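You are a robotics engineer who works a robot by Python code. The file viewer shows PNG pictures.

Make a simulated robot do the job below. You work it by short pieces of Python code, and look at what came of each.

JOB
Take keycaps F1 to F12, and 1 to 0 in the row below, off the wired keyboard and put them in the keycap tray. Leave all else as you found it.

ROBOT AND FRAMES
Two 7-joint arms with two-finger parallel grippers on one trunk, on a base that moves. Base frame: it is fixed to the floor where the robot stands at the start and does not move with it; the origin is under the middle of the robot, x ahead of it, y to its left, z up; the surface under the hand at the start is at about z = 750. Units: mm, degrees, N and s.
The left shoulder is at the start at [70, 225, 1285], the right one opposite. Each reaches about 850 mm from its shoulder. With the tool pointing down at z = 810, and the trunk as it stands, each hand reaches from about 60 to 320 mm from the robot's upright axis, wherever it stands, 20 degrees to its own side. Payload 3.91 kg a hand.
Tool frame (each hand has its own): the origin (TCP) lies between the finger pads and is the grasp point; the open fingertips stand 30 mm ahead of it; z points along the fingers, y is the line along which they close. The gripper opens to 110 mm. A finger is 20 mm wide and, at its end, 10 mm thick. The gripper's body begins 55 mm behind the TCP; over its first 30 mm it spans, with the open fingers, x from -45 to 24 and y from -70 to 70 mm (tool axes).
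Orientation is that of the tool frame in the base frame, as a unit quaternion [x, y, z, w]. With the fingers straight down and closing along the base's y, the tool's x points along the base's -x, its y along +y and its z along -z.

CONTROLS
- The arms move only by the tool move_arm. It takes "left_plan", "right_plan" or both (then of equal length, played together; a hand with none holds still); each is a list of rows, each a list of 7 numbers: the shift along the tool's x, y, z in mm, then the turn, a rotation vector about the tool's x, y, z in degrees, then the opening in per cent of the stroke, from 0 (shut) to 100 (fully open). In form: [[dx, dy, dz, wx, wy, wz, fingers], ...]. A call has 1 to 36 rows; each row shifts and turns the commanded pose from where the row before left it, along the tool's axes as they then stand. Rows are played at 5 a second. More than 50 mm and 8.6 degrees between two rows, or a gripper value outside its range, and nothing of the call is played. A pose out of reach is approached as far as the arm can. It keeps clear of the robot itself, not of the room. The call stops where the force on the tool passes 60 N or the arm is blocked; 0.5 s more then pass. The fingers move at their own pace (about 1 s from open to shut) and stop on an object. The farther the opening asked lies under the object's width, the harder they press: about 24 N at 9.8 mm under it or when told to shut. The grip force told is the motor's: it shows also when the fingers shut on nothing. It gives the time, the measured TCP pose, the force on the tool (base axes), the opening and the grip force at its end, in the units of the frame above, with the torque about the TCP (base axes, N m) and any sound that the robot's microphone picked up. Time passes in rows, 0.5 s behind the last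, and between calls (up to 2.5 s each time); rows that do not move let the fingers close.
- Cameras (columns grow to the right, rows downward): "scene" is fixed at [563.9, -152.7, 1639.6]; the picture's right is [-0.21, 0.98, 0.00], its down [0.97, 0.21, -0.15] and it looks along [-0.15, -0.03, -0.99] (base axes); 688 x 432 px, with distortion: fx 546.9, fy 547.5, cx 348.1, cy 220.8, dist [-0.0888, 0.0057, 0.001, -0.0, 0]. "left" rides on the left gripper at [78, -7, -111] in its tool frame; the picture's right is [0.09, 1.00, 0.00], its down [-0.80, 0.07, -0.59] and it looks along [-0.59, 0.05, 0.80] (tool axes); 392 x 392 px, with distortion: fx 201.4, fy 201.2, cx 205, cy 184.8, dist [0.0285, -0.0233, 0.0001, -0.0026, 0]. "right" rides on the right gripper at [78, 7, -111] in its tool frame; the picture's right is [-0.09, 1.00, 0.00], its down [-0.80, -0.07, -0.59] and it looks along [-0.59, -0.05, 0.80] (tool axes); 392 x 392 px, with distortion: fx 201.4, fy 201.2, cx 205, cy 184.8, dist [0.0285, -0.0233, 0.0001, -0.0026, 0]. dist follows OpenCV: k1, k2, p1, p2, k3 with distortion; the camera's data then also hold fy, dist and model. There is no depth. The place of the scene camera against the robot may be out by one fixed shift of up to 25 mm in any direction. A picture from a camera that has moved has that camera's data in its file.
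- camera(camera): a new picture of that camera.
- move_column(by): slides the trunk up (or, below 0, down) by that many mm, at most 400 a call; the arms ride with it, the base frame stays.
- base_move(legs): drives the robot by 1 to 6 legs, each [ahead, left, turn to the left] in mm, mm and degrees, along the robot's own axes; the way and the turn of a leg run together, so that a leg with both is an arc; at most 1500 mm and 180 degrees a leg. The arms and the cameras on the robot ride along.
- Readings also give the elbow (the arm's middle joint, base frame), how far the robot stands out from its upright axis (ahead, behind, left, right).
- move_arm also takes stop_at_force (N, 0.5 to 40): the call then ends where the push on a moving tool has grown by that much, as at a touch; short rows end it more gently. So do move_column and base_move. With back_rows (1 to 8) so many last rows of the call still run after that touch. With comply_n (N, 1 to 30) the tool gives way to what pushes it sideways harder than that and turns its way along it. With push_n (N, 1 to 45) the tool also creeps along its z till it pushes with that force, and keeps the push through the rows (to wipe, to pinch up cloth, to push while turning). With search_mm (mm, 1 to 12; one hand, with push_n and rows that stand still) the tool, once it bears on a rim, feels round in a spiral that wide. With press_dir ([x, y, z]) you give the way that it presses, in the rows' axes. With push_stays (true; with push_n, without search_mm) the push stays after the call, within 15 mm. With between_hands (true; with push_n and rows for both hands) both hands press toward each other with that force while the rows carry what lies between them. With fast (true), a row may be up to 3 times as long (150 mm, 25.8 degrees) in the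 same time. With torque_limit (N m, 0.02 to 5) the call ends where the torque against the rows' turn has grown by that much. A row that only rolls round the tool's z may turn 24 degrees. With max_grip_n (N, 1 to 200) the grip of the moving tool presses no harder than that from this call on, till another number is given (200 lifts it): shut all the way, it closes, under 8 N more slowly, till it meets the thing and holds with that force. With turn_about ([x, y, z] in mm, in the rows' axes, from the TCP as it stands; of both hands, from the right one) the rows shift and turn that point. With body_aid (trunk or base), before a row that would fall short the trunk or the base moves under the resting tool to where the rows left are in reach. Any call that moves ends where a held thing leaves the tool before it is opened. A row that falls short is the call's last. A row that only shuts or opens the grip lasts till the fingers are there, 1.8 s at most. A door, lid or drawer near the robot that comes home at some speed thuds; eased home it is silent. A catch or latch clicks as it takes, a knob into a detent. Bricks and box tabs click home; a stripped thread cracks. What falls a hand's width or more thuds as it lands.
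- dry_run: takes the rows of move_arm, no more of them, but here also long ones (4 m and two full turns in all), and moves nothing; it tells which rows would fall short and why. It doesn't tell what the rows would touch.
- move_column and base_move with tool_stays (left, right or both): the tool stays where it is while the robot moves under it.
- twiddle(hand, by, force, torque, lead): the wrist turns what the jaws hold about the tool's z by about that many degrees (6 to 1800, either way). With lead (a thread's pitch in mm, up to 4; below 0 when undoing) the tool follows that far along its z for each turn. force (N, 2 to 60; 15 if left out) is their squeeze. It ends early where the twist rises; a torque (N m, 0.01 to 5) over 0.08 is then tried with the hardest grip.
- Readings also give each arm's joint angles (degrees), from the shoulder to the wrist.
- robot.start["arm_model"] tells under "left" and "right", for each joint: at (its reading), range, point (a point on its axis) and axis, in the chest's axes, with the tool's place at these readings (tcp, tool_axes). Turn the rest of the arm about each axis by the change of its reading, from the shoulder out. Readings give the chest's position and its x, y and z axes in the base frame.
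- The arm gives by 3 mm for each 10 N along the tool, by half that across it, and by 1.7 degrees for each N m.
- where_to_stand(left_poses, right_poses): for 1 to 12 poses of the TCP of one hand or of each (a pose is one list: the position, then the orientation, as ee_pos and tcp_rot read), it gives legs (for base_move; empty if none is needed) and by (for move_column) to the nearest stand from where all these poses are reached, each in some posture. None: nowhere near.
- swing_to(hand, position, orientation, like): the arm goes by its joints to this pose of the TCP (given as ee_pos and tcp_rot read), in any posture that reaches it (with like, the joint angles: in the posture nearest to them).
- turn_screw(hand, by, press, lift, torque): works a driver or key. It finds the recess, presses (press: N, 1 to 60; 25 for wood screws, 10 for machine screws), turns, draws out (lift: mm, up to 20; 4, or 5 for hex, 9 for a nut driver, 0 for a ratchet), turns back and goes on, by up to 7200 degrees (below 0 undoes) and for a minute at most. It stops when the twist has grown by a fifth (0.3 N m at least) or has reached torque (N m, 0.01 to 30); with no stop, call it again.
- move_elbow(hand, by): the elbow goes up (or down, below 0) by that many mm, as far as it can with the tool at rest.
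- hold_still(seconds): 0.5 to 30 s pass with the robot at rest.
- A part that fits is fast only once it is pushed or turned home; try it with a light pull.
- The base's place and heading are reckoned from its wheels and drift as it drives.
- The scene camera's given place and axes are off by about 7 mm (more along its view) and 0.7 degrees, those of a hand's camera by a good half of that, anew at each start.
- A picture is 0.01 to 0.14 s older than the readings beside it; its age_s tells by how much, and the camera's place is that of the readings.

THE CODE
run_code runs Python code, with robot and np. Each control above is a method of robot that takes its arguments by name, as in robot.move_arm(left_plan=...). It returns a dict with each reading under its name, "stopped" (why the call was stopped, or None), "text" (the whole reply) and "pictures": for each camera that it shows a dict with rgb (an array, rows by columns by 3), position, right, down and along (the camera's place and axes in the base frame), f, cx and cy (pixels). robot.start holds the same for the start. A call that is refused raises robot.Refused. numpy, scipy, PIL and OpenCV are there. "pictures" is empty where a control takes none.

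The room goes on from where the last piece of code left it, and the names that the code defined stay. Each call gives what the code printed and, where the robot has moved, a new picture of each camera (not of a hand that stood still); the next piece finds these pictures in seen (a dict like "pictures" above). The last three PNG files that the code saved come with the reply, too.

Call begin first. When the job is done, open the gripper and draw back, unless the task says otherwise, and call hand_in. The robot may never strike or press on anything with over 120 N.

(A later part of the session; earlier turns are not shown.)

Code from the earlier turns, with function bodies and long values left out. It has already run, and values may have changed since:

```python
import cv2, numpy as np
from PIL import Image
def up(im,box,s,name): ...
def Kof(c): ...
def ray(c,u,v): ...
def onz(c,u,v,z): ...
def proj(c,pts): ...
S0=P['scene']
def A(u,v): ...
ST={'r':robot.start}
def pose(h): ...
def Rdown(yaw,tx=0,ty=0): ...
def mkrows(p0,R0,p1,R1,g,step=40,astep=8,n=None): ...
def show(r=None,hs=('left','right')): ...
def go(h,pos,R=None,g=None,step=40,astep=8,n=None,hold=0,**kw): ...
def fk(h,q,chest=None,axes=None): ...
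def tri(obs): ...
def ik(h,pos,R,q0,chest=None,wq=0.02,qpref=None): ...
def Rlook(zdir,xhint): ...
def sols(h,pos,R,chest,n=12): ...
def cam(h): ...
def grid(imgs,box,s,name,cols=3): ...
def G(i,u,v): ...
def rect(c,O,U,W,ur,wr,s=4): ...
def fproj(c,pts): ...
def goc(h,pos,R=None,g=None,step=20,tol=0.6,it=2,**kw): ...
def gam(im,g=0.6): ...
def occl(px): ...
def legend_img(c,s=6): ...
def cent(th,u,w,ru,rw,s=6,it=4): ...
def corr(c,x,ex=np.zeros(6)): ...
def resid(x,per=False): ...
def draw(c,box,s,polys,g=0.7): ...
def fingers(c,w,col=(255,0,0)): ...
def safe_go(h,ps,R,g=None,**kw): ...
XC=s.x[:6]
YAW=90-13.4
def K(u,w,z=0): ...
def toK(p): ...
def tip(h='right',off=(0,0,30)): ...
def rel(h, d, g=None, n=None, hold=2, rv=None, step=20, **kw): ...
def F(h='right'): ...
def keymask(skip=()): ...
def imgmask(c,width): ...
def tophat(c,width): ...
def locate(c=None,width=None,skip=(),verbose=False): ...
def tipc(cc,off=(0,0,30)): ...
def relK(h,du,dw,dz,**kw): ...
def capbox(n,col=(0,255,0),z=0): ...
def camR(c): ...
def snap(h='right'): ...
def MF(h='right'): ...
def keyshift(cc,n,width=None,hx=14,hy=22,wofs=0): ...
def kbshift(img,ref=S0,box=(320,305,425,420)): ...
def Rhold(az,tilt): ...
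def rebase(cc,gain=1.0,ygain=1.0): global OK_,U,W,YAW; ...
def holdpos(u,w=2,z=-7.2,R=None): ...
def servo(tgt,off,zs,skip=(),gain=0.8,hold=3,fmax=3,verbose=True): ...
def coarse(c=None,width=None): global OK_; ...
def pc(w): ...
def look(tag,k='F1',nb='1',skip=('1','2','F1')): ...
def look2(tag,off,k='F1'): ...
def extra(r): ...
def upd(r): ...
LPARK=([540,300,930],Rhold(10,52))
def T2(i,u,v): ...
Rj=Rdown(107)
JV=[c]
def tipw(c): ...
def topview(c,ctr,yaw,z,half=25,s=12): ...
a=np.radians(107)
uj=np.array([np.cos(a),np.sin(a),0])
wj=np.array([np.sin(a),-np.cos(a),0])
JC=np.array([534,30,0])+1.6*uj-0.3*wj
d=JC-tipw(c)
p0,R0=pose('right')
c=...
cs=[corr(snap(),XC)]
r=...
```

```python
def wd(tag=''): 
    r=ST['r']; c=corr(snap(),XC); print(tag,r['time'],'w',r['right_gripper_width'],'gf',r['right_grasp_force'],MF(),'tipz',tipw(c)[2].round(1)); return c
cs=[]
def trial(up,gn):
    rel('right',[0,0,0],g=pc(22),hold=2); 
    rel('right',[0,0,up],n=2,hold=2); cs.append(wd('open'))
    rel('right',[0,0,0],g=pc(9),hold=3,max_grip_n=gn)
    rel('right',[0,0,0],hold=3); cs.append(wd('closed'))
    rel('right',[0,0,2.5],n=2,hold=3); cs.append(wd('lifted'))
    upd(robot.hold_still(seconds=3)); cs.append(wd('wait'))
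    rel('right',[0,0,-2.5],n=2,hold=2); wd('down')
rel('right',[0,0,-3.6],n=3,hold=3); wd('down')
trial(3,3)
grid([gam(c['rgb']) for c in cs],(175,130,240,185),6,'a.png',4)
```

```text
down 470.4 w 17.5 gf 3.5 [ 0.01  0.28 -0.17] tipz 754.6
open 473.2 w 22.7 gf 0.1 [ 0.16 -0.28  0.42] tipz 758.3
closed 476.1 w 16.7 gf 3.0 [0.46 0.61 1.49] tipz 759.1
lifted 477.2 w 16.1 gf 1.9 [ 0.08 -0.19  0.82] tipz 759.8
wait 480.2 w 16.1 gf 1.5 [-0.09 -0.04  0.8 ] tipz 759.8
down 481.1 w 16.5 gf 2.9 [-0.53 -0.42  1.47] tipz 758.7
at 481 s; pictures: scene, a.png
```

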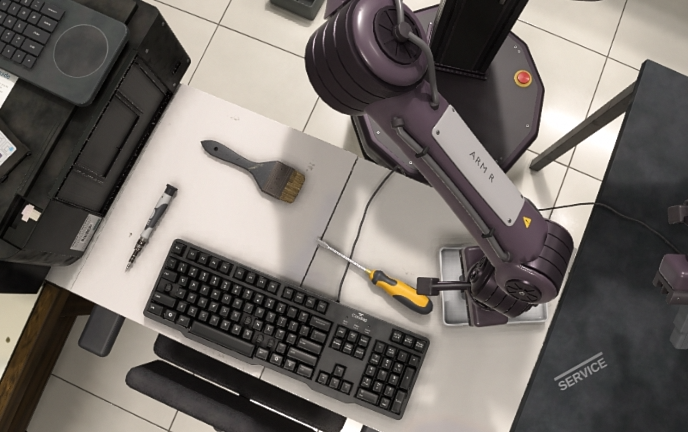

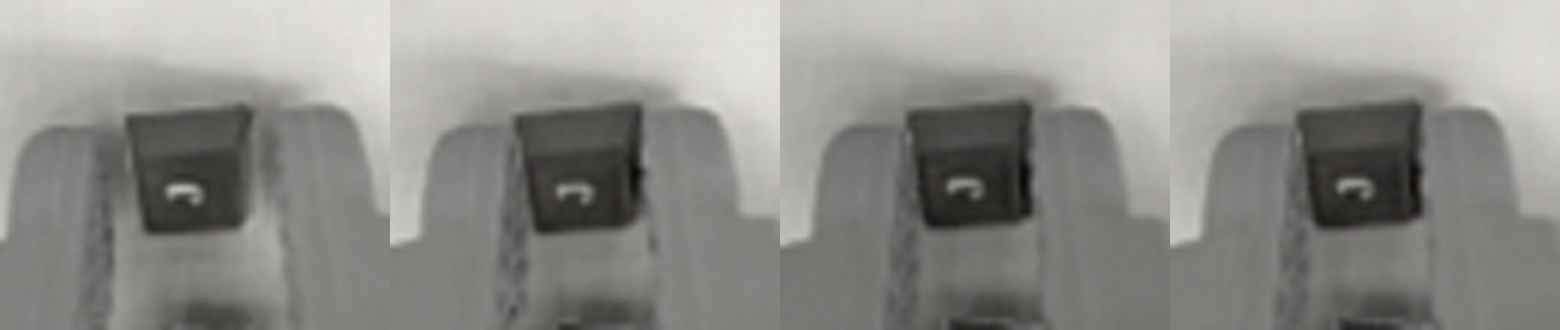

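```python
# height reference from the picture: row of the cap's near base edge (cap stands on the floor)
def edge_row(c):
    g=c['rgb'].astype(float).mean(2)[135:160,202:210].mean(1)
    g2=cv2.resize(g[:,None],(1,250),interpolation=cv2.INTER_CUBIC)[:,0]
    d=np.diff(g2); return 135+(d[:200].argmin()+1)/10-.5
rel('right',[0,0,0],g=pc(22),hold=2)
for i in range(8):
    r=rel('right',[0,0,-1],hold=3)
    if MF()[2]>1.0: break
c=wd('floor'); print(edge_row(c))
rel('right',[0,0,0],g=pc(9),hold=3,max_grip_n=4); rel('right',[0,0,0],hold=5); c=wd('closed'); print(edge_row(c))
rel('right',[0,0,0],g=pc(22),hold=2)
for i in range(5):
    rel('right',[0,0,0.8],hold=6); c=wd('open')
    rel('right',[0,0,0],g=pc(9),hold=3,max_grip_n=4); rel('right',[0,0,0],hold=8); c=wd('   closed'); print('   ',edge_row(c))
    rel('right',[0,0,0],g=pc(22),hold=2)
```

```text
floor 487.0 w 22.5 gf 0.1 [-0.57  0.43  1.93] tipz 754.1
150.9
closed 489.9 w 17.6 gf 3.3 [-0.18 -0.23  2.8 ] tipz 754.3
150.7
open 492.6 w 21.7 gf 0.0 [ 0.29  0.22 -0.12] tipz 753.8
   closed 496.3 w 17.6 gf 6.0 [-0.41  0.01  1.3 ] tipz 754.1
    151.0
open 499.0 w 22.2 gf 0.2 [ 0.14  0.01 -0.02] tipz 754.0
   closed 503.1 w 17.4 gf 4.6 [ 0.06  0.06 -0.15] tipz 754.8
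    150.3
open 505.8 w 22.5 gf 0.1 [-0.12  0.09 -0.01] tipz 753.6
   closed 510.1 w 17.5 gf 3.7 [ 0.    0.   -0.05] tipz 754.6
    150.6
open 512.8 w 22.4 gf 0.0 [-0.08  0.08  0.01] tipz 755.1
   closed 516.5 w 17.3 gf 4.3 [-0.09 -0.13  0.03] tipz 755.8
    149.6
open 519.2 w 22.2 gf 0.1 [ 0.28  0.09 -0.04] tipz 755.8
   closed 522.9 w 17.2 gf 4.7 [ 0.22 -0.04 -0.03] tipz 756.5
    148.6
at 524 s; pictures: scene, right
```

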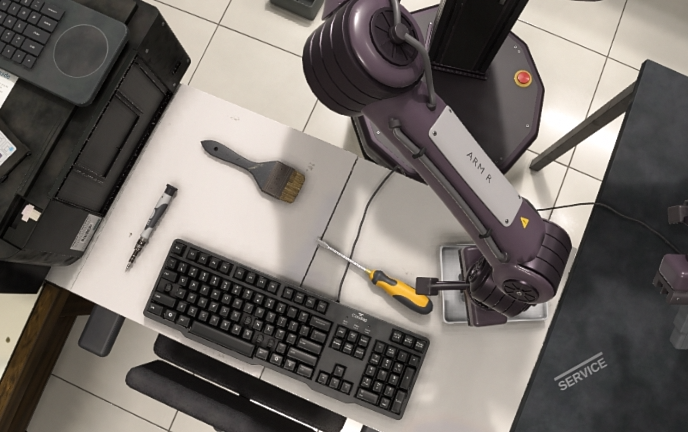

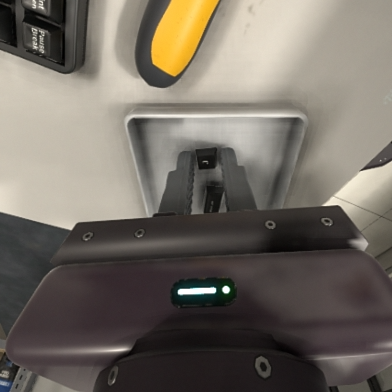

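```python
for i in range(5):
    rel('right',[0,0,0.7],hold=6); c=wd('open')
    rel('right',[0,0,0],g=pc(11),hold=3,max_grip_n=4); rel('right',[0,0,0],hold=8); c=wd('   closed'); print('   ',edge_row(c),tipw(c))
    rel('right',[0,0,0],g=pc(22),hold=2)
```

```text
open 525.6 w 22.4 gf 0.1 [-0.14 -0.01  0.14] tipz 756.7
   closed 529.3 w 16.5 gf 4.1 [0.15 0.02 1.33] tipz 756.8
    147.1 [534.87  31.86 756.8 ]
open 532.0 w 21.5 gf 0.0 [ 0.03 -0.08 -0.03] tipz 757.7
   closed 536.4 w 16.6 gf 4.4 [ 0.2 -0.3  2.7] tipz 757.6
    146.0 [533.33  32.26 757.61]
open 539.1 w 21.6 gf 0.0 [-0.05  0.09 -0.06] tipz 758.2
   closed 542.8 w 16.2 gf 4.0 [0.18 0.38 2.15] tipz 759.0
    145.0 [533.72  31.87 759.03]
open 546.5 w 23.0 gf 0.0 [-0.18  0.11  0.22] tipz 760.1
   closed 550.1 w 15.5 gf 3.1 [ 0.32 -0.55  2.41] tipz 760.7
    144.0 [534.41  32.04 760.74]
open 552.8 w 21.6 gf 0.0 [ 0.13  0.17 -0.07] tipz 759.9
   closed 557.3 w 15.6 gf 4.9 [0.06 0.03 0.  ] tipz 760.4
    145.0 [533.31  32.59 760.42]
at 559 s; pictures: scene, right
```

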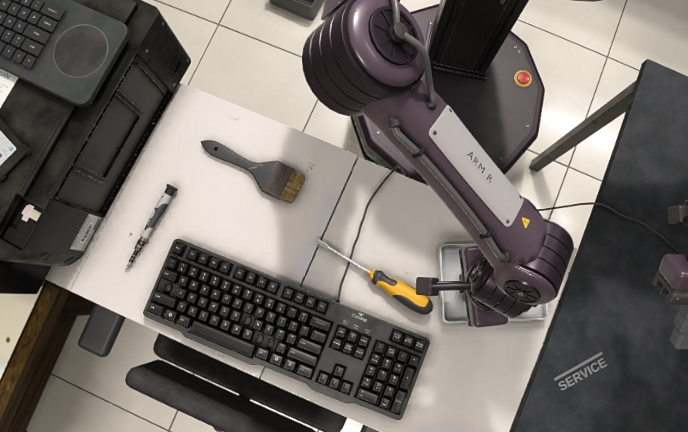

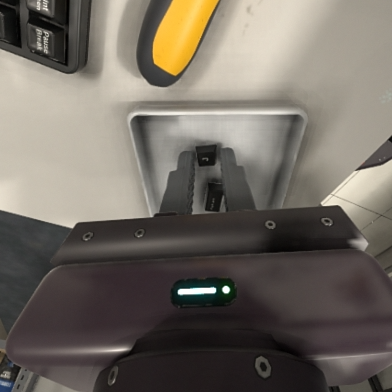

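```python
cs=[]
for k in range(3):
    c=wd('open'); print('   ',edge_row(c)); cs.append(c)
    rel('right',[0,0,0],g=pc(11),hold=3,max_grip_n=4); rel('right',[0,0,0],hold=6); c=wd('   closed'); print('   ',edge_row(c)); cs.append(c)
    rel('right',[0,0,2.5],n=2,hold=6); c=wd('   lifted'); print('   ',edge_row(c)); cs.append(c)
    w_=ST['r']['right_gripper_width']
    if w_>14.5:
        upd(robot.hold_still(seconds=3)); c=wd('   wait'); print('   ',edge_row(c))
        rel('right',[0,0,-2.5],n=2,hold=2); rel('right',[0,0,0],g=pc(22),hold=2)
    else:
        rel('right',[0,0,0],g=pc(22),hold=2); rel('right',[0,0,-3.2],n=2,hold=2)
grid([gam(c['rgb']) for c in cs],(175,130,240,185),6,'a.png',3)
```

```text
open 558.5 w 21.3 gf 0.1 [-0.06  0.25  0.  ] tipz 760.3
    145.0
   closed 562.0 w 15.3 gf 2.8 [ 0.09 -0.07  1.4 ] tipz 760.6
    144.0
   >> ['stopped in row 6 (right hand): the held thing left the tool; the commanded pose is now the measured one']
   lifted 563.6 w 0.3 gf 0.2 [ 0.26 -0.06  1.64] tipz 764.2
    142.0
open 565.7 w 22.0 gf 0.0 [-1.1   0.85  8.7 ] tipz 764.1
    139.0
   closed 568.8 w 11.6 gf 1.0 [-0.21 -1.25  9.09] tipz 764.7
    142.0
   lifted 570.5 w 11.5 gf 0.5 [-0.08 -0.49  4.48] tipz 764.3
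    142.0
open 573.0 w 22.8 gf 0.7 [-0.17 -1.02 10.01] tipz 763.3
    137.0
   closed 576.9 w 10.8 gf 0.9 [-0.62 -1.35 10.9 ] tipz 763.3
    141.4
   lifted 578.6 w 10.7 gf 0.3 [-0.38 -0.37  4.18] tipz 763.6
    141.2
at 581 s; pictures: scene, right, a.png
```

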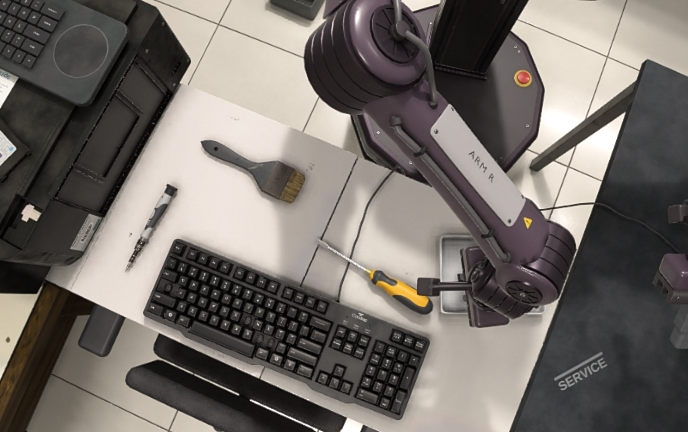

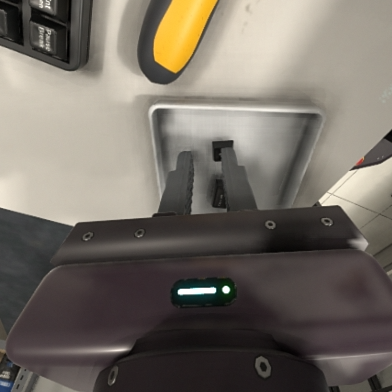

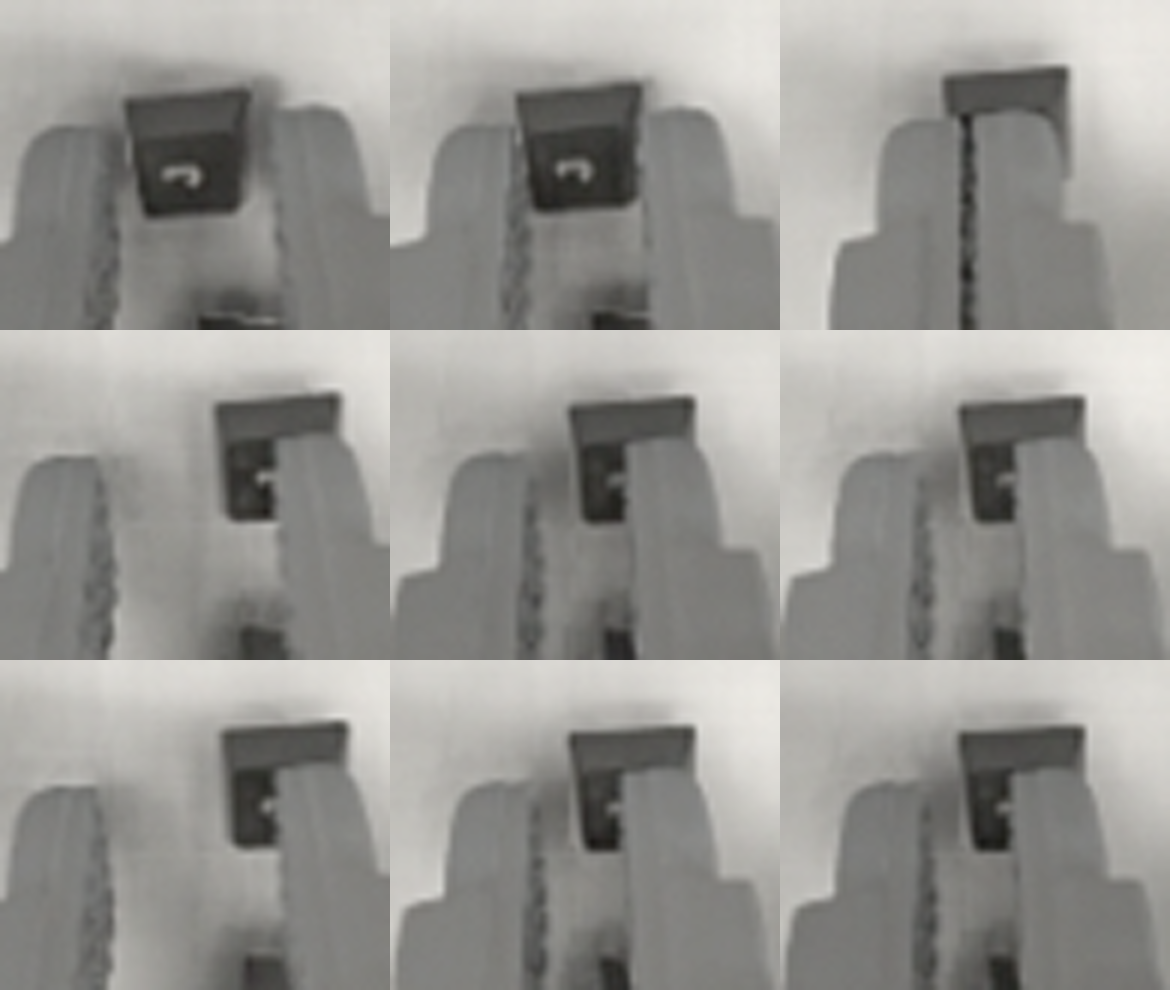

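```python
rel('right',[0,0,10],n=5,hold=1,max_grip_n=200); rel('right',[0,0,50],n=4,hold=1)
r=go('right',[530,-100,870],Rdown(77),pc(25),step=30,hold=1)
S1=cam('scene')
grid([S0['rgb'],S1['rgb']],(420,215,570,340),5,'a.png',2)
```

```text
at 586 s; pictures: scene, right, a.png
```

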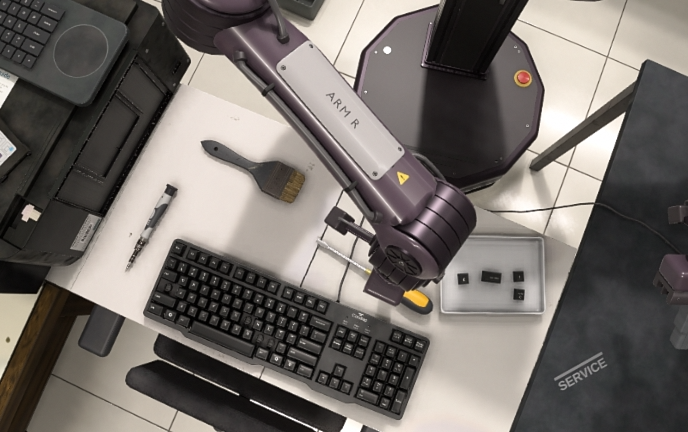

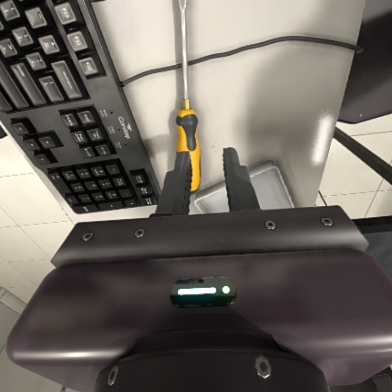

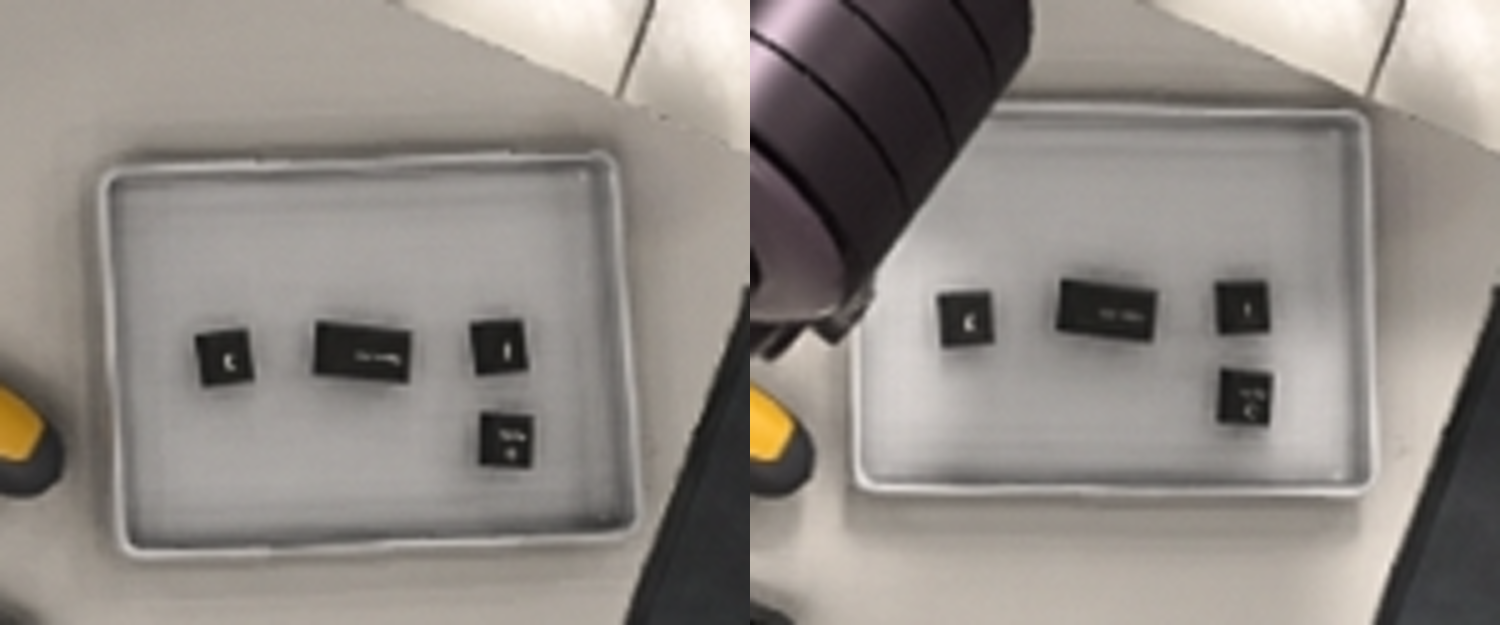

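```python
r=go('right',K(60,0,50),Rdown(YAW),pc(30),step=30,hold=2)
cc=locate(verbose=True);rebase(cc,0.8,0.7)
def hold_on(u=262,force=20,az=-38,tl=44):
    R=Rhold(az,tl)
    go('left',holdpos(u,4,R=R)+[-20,40,90],R,0,step=35,hold=0)
    go('left',holdpos(u,4,R=R)+[0,0,35],R,step=25,hold=1)
    go('left',holdpos(u,4,R=R)+[0,0,12],R,step=10,hold=1)
    t=tip('left',(10,0,30))
    relK('left',u-t[0],4-t[1],-2.5-t[2],n=3,hold=2)
    for i in range(14):
        f=MF('left')[2]
        if f>force-2: break
        relK('left',0,0,-1.5 if f<2 else -min(4,(force-f)/2.2),n=2,hold=2)
    print('hold',tip('left',(10,0,30)),MF('left'))
def hold_off():
    relK('left',0,0,16,n=5,hold=0); relK('left',0,0,70,n=3,hold=0)
    go('left',LPARK[0],LPARK[1],0,step=40,hold=0)
r=go('right',K(20,20,50),Rdown(YAW,10),pc(30),step=30,hold=1)
hold_on()
OFF=(0,15+10.3,30)
Rt=Rdown(YAW,10,0)
r=go('right',K(0,9,18)-Rt.apply(OFF),Rt,pc(30),hold=2)
cc,t=servo((0,8.9),OFF,(14,10,7,4),skip=('F1','1','2'),gain=0.6,hold=1)
```

```text
loc n 25 err 0.06 ex [ 1.56 -0.53  0.22  0.05  0.01 -0.36]
hold [262.63   3.5   -6.65] [ 3.67 -5.04 18.4 ]
  z 14 [ 1.11  9.1  12.93] F [ 0.96  0.24 -0.5 ] n 9 ex [-1.22  0.85  0.18]
  z 10 [ 0.95  8.77 11.05] F [-0.69  0.12 -0.3 ] n 9 ex [-0.85  0.68 -0.29]
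  z 7 [0.24 7.67 6.49] F [-0.26  0.25  0.6 ] n 6 ex [-0.62  1.32 -0.  ]
  z 4 [-0.53  9.1   4.78] F [-0.88  0.76  0.8 ] n 7 ex [-1.12  0.27 -0.1 ]
at 608 s; pictures: scene, right, left
```

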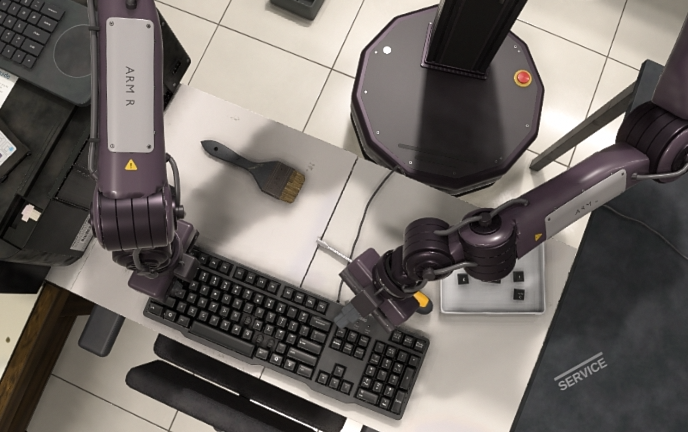

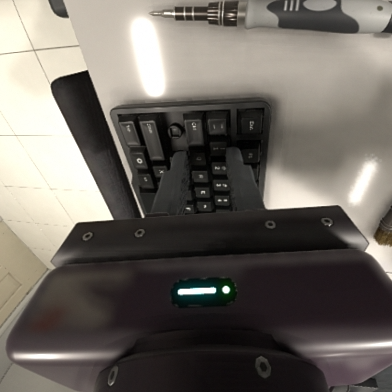

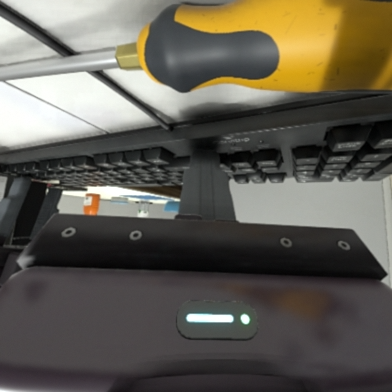

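```python
def null_left():
    for i in range(4):
        f=MF('left')
        if np.hypot(f[0],f[1])<1.8: break
        relK('left',0.3*f[0],0.3*f[1],0,hold=3)
    print('left',MF('left'))
null_left()
cc=locate(skip=('F1','1','2'));t=tipc(cc,OFF);print(t)
relK('right',0,0,-1.4-t[2],hold=5,step=2); cc,t=look2('down',OFF)
pics=[cc]
for i in range(14):
    f=MF()
    relK('right',0,-0.6,0.3 if f[1]>1 else 0,hold=4); cc,t=look2(i,OFF); pics.append(cc)
    if extra(ST['r']) or np.linalg.norm(MF())>7: break
grid([gam(c['rgb'],.5) for c in pics[-4:]],(200,110,290,190),6,'a.png',2)
```

```text
left [ 0.61  1.28 17.79]
[-0.44  9.24  4.49]
down tip [-0.78 10.53 -0.66] F [-0.42 -0.67  1.03] w 30.6 ex [-0.93  0.5 ] F1 [-0.14 -0.11  0.97]
0 tip [-0.52  9.95 -1.  ] F [ 0.28 -0.06  1.13] w 30.4 ex [-1.03  0.16] F1 [-0.14  0.05  0.95]
   >> ['heard: click, click']
1 tip [-0.44  9.2  -2.17] F [ 0.35 -0.03  1.25] w 30.4 ex [-1.49 -0.21] F1 [ 0.08 -0.02  0.91]
at 613 s; pictures: scene, right, a.png
```

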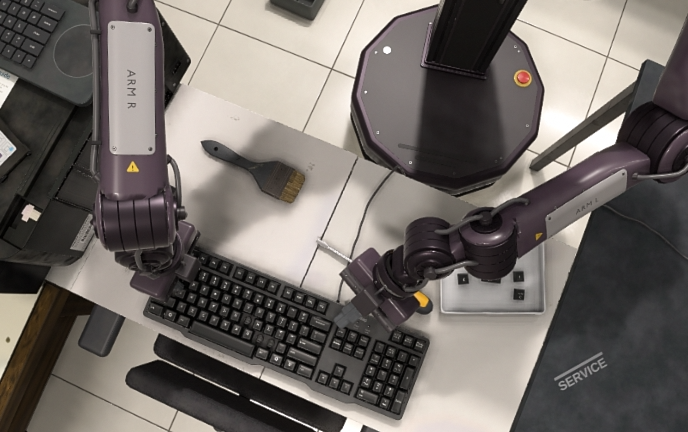

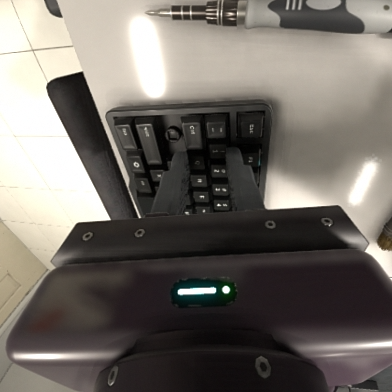

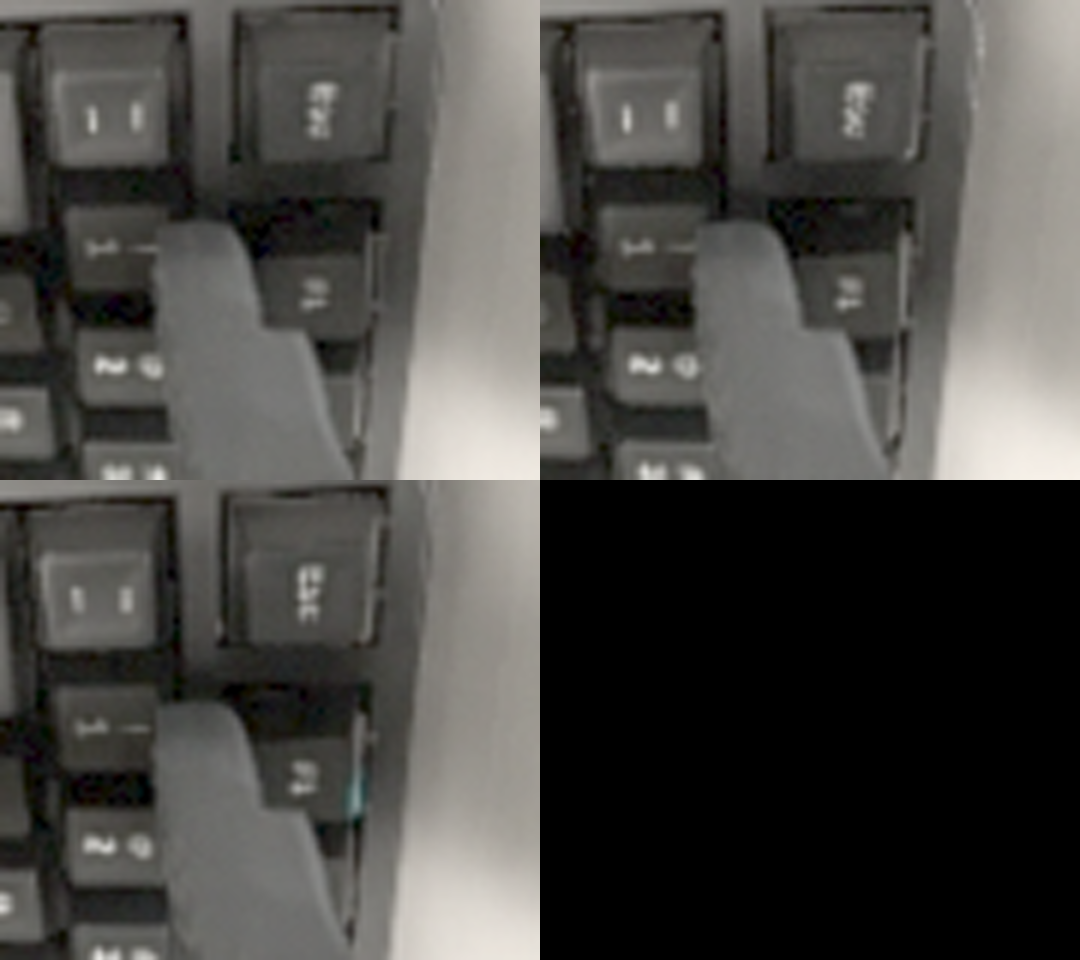

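```python
pics=[]
for i in range(14):
    f=MF()
    relK('right',0,-0.6,0.35 if f[1]>1 else 0,hold=4); cc,t=look2(i,OFF); pics.append(cc)
    if 'snap' in str(extra(ST['r'])) or np.linalg.norm(MF())>7: break
print(MF('left'))
grid([gam(c['rgb'],.5) for c in pics[-4:]],(200,110,290,190),6,'a.png',2)
```

```text
>> ['heard: pop']
0 tip [-0.48  7.81 -2.51] F [ 0.54 -1.51  0.77] w 31.0 ex [-1.42  1.11] F1 [ 0.08 -0.7   0.94]
1 tip [-0.3   7.33 -2.87] F [-0.23  0.2   0.3 ] w 30.5 ex [-0.73  1.09] F1 [ 0.14 -0.92  0.96]
2 tip [-0.    7.15 -2.76] F [0.03 0.64 0.29] w 30.4 ex [-0.46  0.24] F1 [ 0.33 -1.17  0.97]
3 tip [-0.29  6.91 -2.3 ] F [0.24 0.81 0.3 ] w 30.4 ex [-0.73  0.03] F1 [ 0.33 -1.39  0.97]
4 tip [-0.25  6.56 -2.94] F [0.06 0.88 0.62] w 30.1 ex [-0.57  0.08] F1 [-0.36 -1.86  0.93]
5 tip [-0.55  5.85 -1.87] F [-0.22  1.04  0.44] w 30.1 ex [-0.75  1.26] F1 [-0.61 -2.58  0.93]
   >> ['heard: click']
6 tip [-0.35  5.17 -1.92] F [0.2  1.39 0.47] w 30.2 ex [-0.48  0.52] F1 [-0.8  -2.58  0.67]
7 tip [-0.46  4.52 -0.47] F [0.21 1.96 1.28] w 30.0 ex [-0.01  0.75] F1 [-0.08  2.58  0.45]
8 tip [-1.25  4.67 -0.8 ] F [0.59 1.87 0.99] w 30.0 ex [-0.44  0.14] F1 [0.14 2.58 0.46]
9 tip [-1.36  4.63 -0.77] F [0.51 2.11 1.14] w 30.2 ex [-0.49  0.11] F1 [-0.92  2.58  0.52]
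10 tip [-1.24  4.21  0.13] F [-0.04  2.02  0.96] w 30.1 ex [-1.17  1.2 ] F1 [-0.33  2.33  0.56]
11 tip [-1.24  3.82  0.43] F [0.38 2.82 1.98] w 29.9 ex [-1.25  0.74] F1 [-0.11  2.3   0.5 ]
12 tip [-1.24  3.38  0.94] F [0.15 3.57 2.43] w 29.7 ex [-1.27  0.67] F1 [2.58 1.64 0.51]
13 tip [-1.26  2.83  1.68] F [-1.03  3.36  2.74] w 29.6 ex [-0.58  0.53] F1 [0.8  1.64 0.51]
[ 0.44  0.81 18.56]
at 629 s; pictures: scene, right, a.png
```

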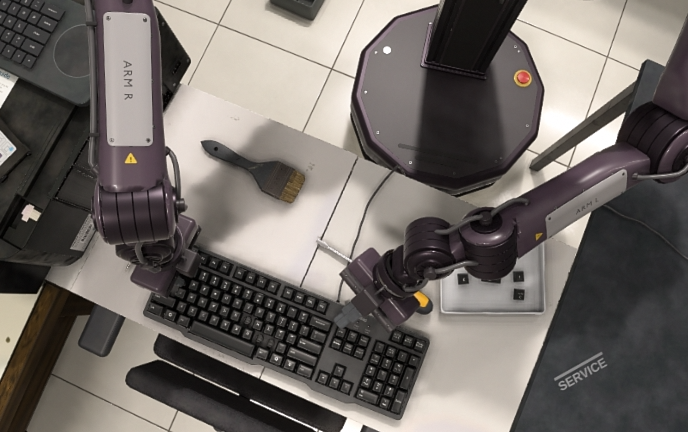

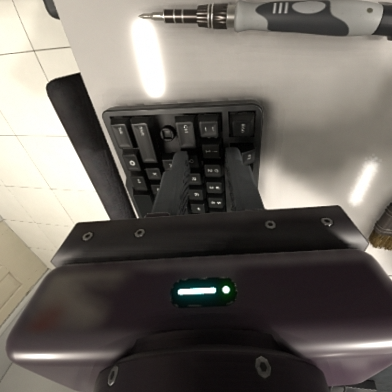

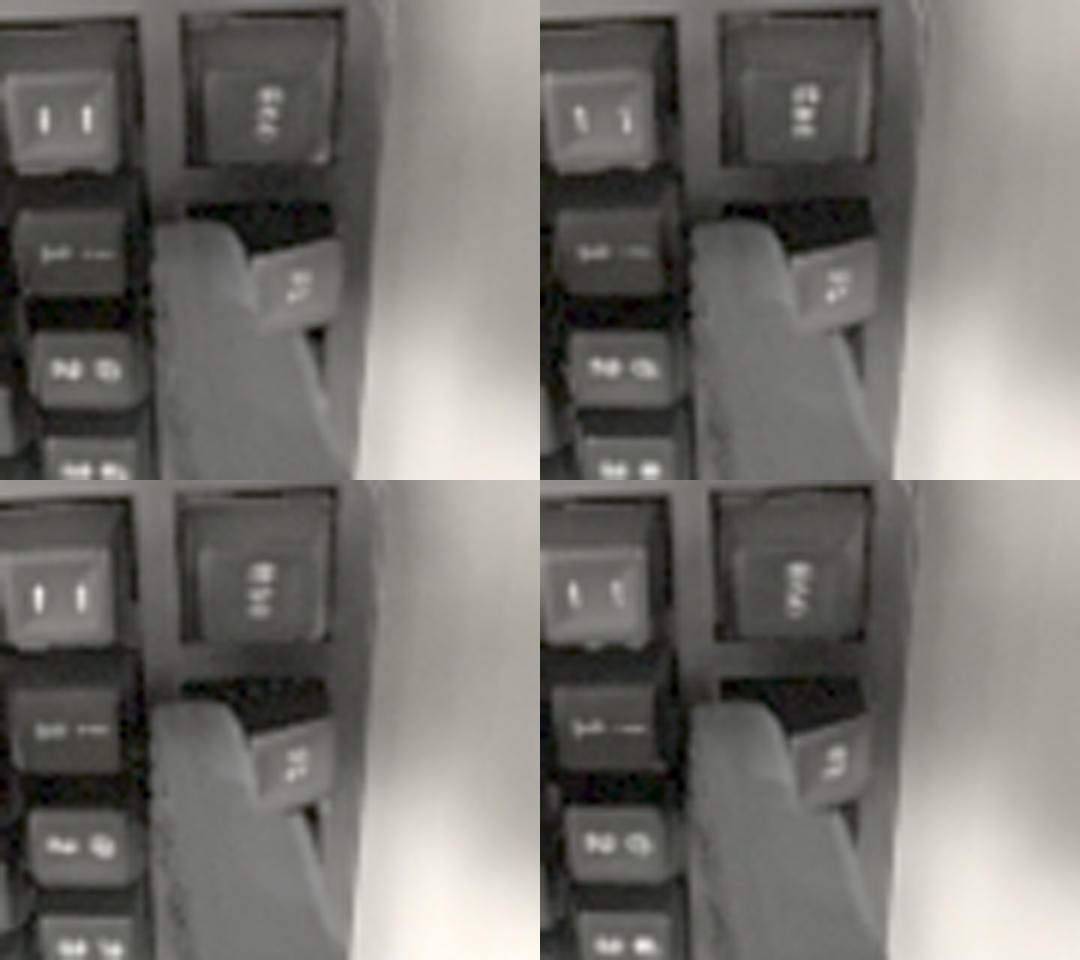

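```python
pics=[];lp=[]
for i in range(12):
    f=MF(); n=np.hypot(f[1],f[2])
    if n<0.4: break
    e=np.array([f[1],f[2]])/n; tg=np.array([-e[1],e[0]])
    d=0.9*tg+np.clip(0.25*(n-2.2),-0.4,0.6)*e
    relK('right',0,d[0],d[1],hold=4); cc,t=look2(i,OFF); pics.append(cc); lp.append(cam('left'))
grid([gam(c['rgb'],.5) for c in pics],(200,110,290,190),4,'a.png',4)
grid([gam(c['rgb'][::-1,::-1],.6) for c in lp],(340,205,392,245),7,'b.png',4)
```

```text
0 tip [-1.11  2.33  2.23] F [-1.03  3.43  2.93] w 29.6 ex [-0.6   0.42] F1 [2.58 1.08 0.52]
1 tip [-1.27  1.36  3.68] F [-1.55  3.31  2.9 ] w 29.7 ex [-1.03  0.37] F1 [2.36 0.2  0.52]
2 tip [-1.17  0.31  4.64] F [-1.35  2.95  3.33] w 29.9 ex [-0.76  1.29] F1 [-1.33 -0.39  0.47]
3 tip [-1.05  0.74  4.85] F [-0.78  1.77  1.74] w 29.8 ex [-0.41  0.68] F1 [ 2.58 -0.39  0.48]
4 tip [-1.01 -0.48  6.11] F [-0.37  0.64  1.09] w 30.3 ex [-0.75  0.59] F1 [-1.14 -0.77  0.48]
5 tip [-1.07 -0.59  5.76] F [-0.47  1.99  2.92] w 30.1 ex [-0.72  0.54] F1 [-2.58 -0.42  0.42]
6 tip [-0.97 -1.54  6.67] F [0.03 1.05 1.01] w 30.2 ex [-0.42  0.59] F1 [-2.58 -1.42  0.44]
7 tip [-0.23 -2.61  7.33] F [-0.69  0.13  0.93] w 30.3 ex [-0.04  1.17] F1 [-1.83 -2.3   0.5 ]
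8 tip [-0.32 -3.25  7.58] F [-0.44  0.87  1.43] w 30.1 ex [-0.31  0.46] F1 [-2.08 -2.58  0.43]
9 tip [-0.38 -3.84  7.87] F [-0.04  0.88  2.22] w 30.1 ex [-0.69  0.75] F1 [-2.58 -2.58  0.26]
10 tip [-0.39 -3.87  7.88] F [0.05 1.33 1.98] w 30.1 ex [-0.62  0.74] F1 [2.58 2.3  0.35]
11 tip [-0.48 -5.53  8.61] F [0.62 0.24 1.27] w 30.5 ex [-0.35  1.  ] F1 [-2.58 -2.58  0.23]
at 642 s; pictures: scene, right, a.png, b.png
```

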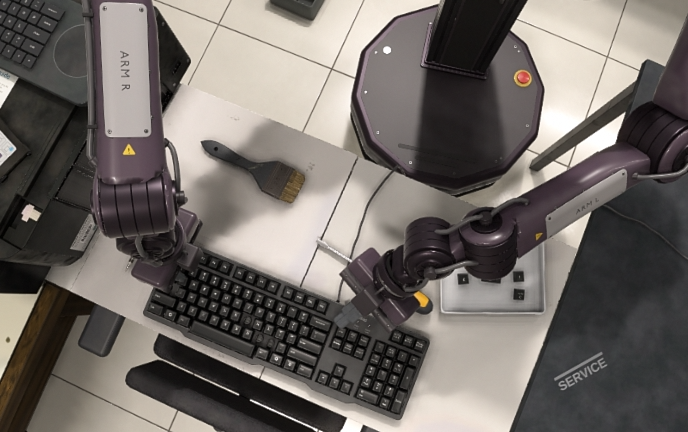

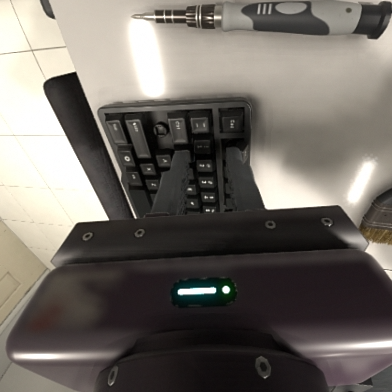

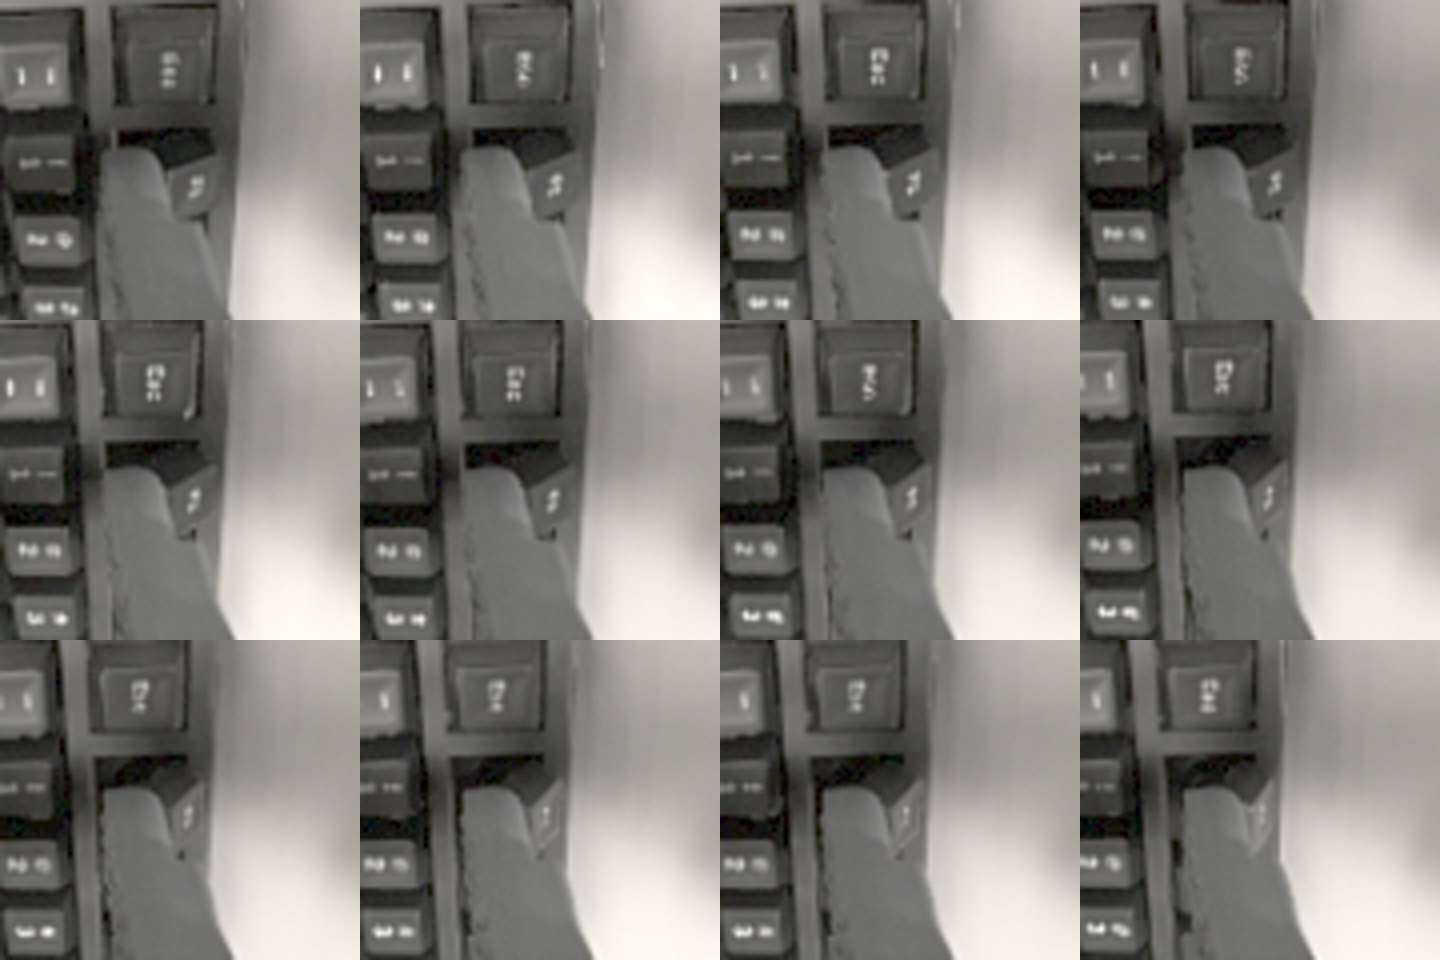

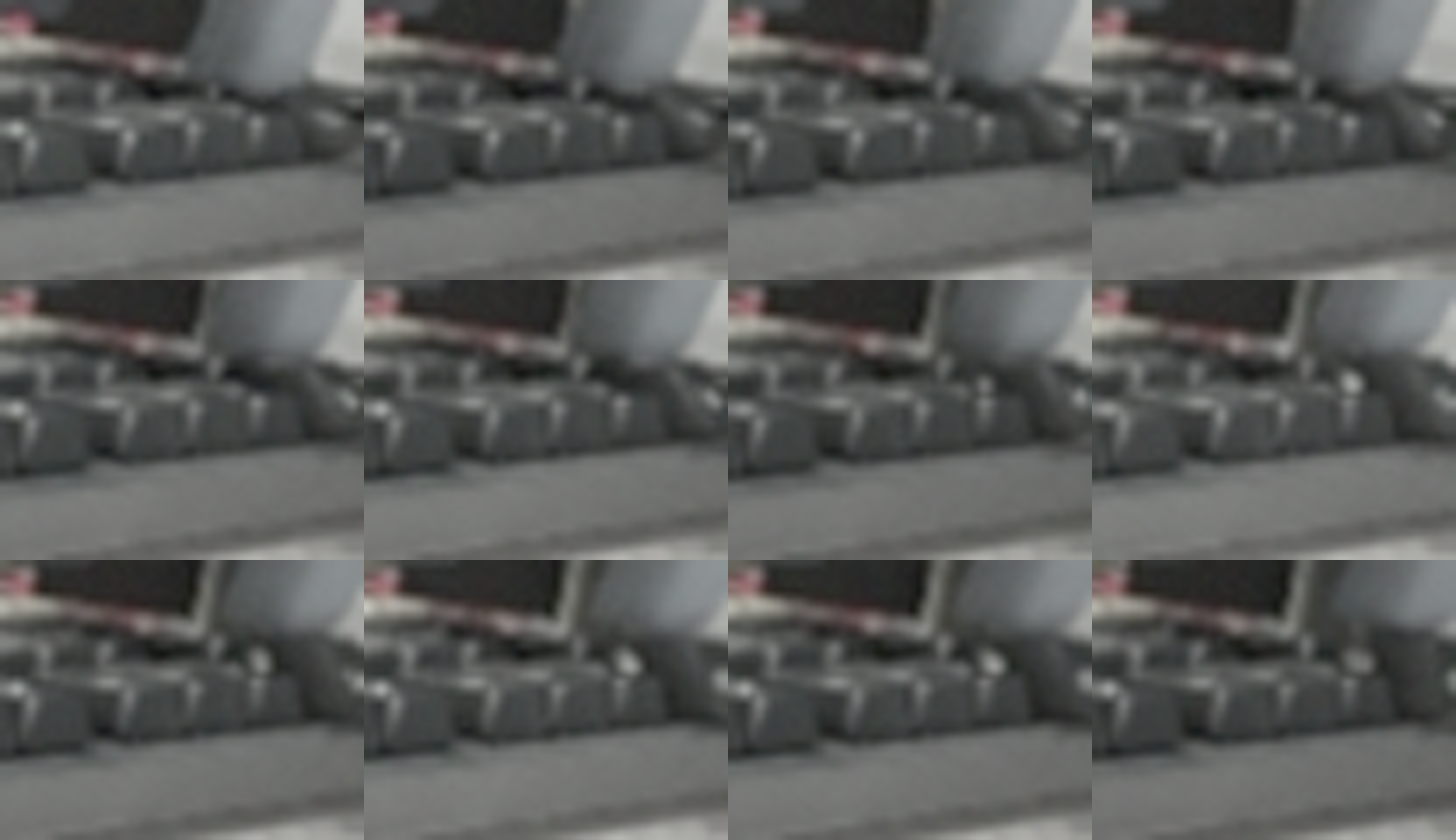

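```python
pics=[];lp=[]
for i in range(12):
    f=MF(); n=np.hypot(f[1],f[2])
    pv=np.array([t[1]+9.5,t[2]+6.9]);e=pv/np.linalg.norm(pv); tg=np.array([-e[1],e[0]])
    d=1.2*tg+np.clip(0.25*(n-1.5),-0.3,0.6)*e
    relK('right',0,d[0],d[1],hold=4); cc,t=look2(i,OFF); pics.append(cc); lp.append(cam('left'))
    if np.hypot(*MF()[1:])<0.35: break
grid([gam(c['rgb'],.5) for c in pics],(200,110,290,190),4,'a.png',4)
grid([gam(c['rgb'][::-1,::-1],.6) for c in lp],(340,205,392,250),7,'b.png',4)
```

```text
0 tip [-0.43 -6.75  8.89] F [-0.27  0.39  1.76] w 30.4 ex [-0.18  0.69] F1 [-2.58 -2.58  0.2 ]
1 tip [-0.81 -7.59  8.48] F [ 0.05 -0.14  0.35] w 30.5 ex [-0.66  0.81] F1 [2.58 1.86 0.36]
2 tip [-0.09 -9.48  8.58] F [-0.12 -0.07  0.11] w 30.5 ex [0.34 0.8 ] F1 [-2.58  1.23  0.45]
at 645 s; pictures: scene, right, a.png, b.png
```

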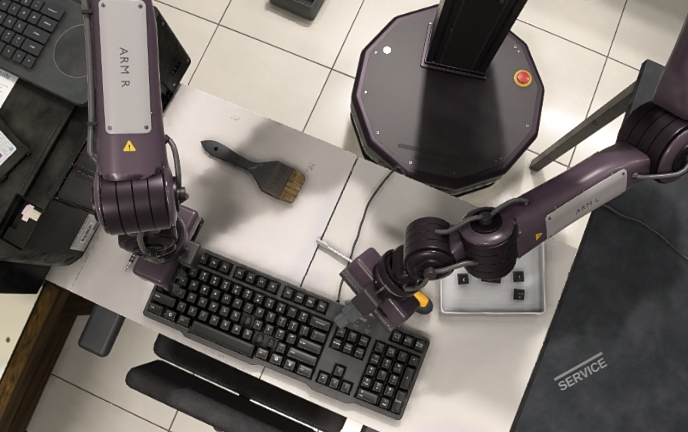

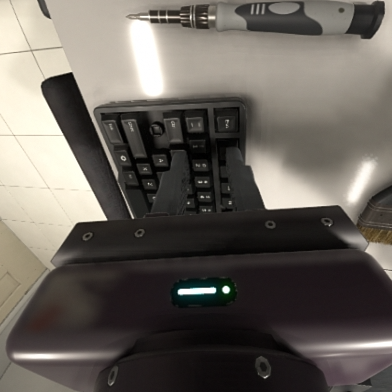

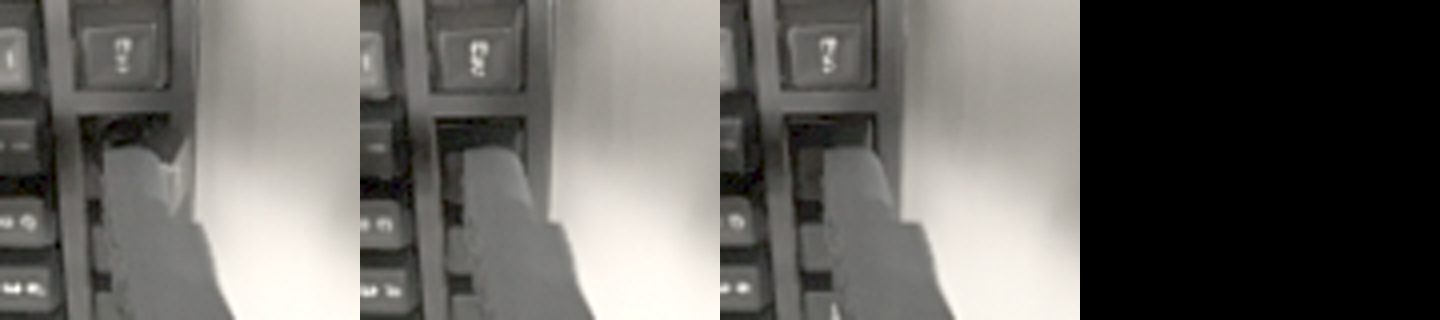

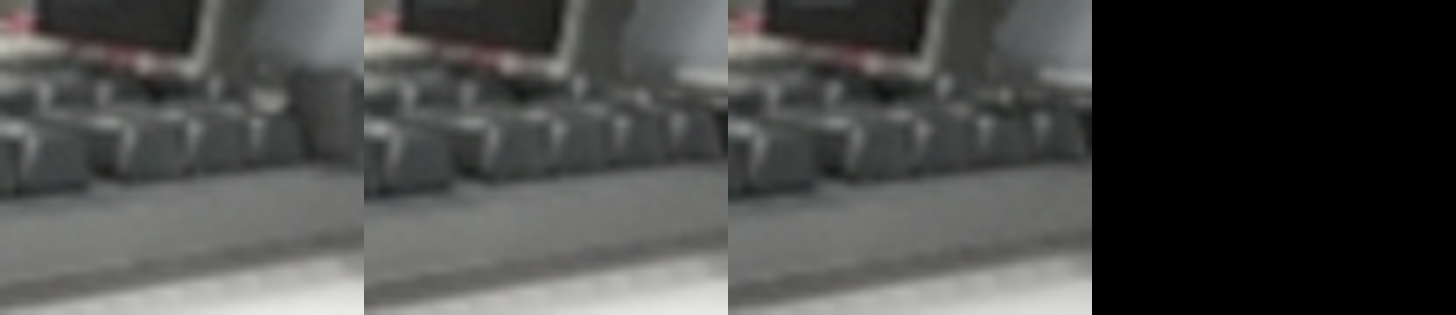

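```python
OP=45.
OFF=(0,-OP/2,30)
Rt=Rdown(YAW,10,0)
relK('right',0,0,12,n=3,hold=0)
r=go('right',K(0,9,20)-Rt.apply(OFF),Rt,pc(OP),hold=3)
cc=locate(skip=('F1',),verbose=True);rebase(cc,0.7,0.5);cc=locate(skip=('F1',));print(keyshift(cc,'F1',hy=10))
cc,t=servo((0,8.9),OFF,(15,11,7,4),skip=('F1','1','2'),gain=0.6,hold=1)
relK('right',0,0,-1.4-t[2],hold=5,step=2); cc,t=look2('down',OFF)
Image.fromarray(draw(cc,(150,100,290,190),8,[],.5)).save('a.png')
```

```text
loc n 11 err 0.03 ex [ 0.15  0.97  0.19  0.01 -0.03  0.02]
[ 0.39 -0.3   0.96]
  z 15 [-0.92  7.76 14.72] F [0.26 0.87 1.3 ] n 10 ex [-0.93  0.19  0.28]
  z 11 [ 0.37  8.83 11.48] F [ 0.2  -0.03  0.4 ] n 10 ex [-1.2  -0.88  0.36]
  z 7 [0.6  9.6  6.77] F [ 0.45  0.83 -0.1 ] n 9 ex [0.6 0.5 0.9]
  z 4 [-0.46  9.2   3.6 ] F [-0.19 -0.47 -0.1 ] n 9 ex [-0.53  0.96 -0.12]
down tip [ 0.07  9.91 -1.57] F [-0.9  -0.72  1.15] w 45.2 ex [-0.11  0.42] F1 [ 0.2  -0.08  0.94]
at 652 s; pictures: scene, right, a.png
```

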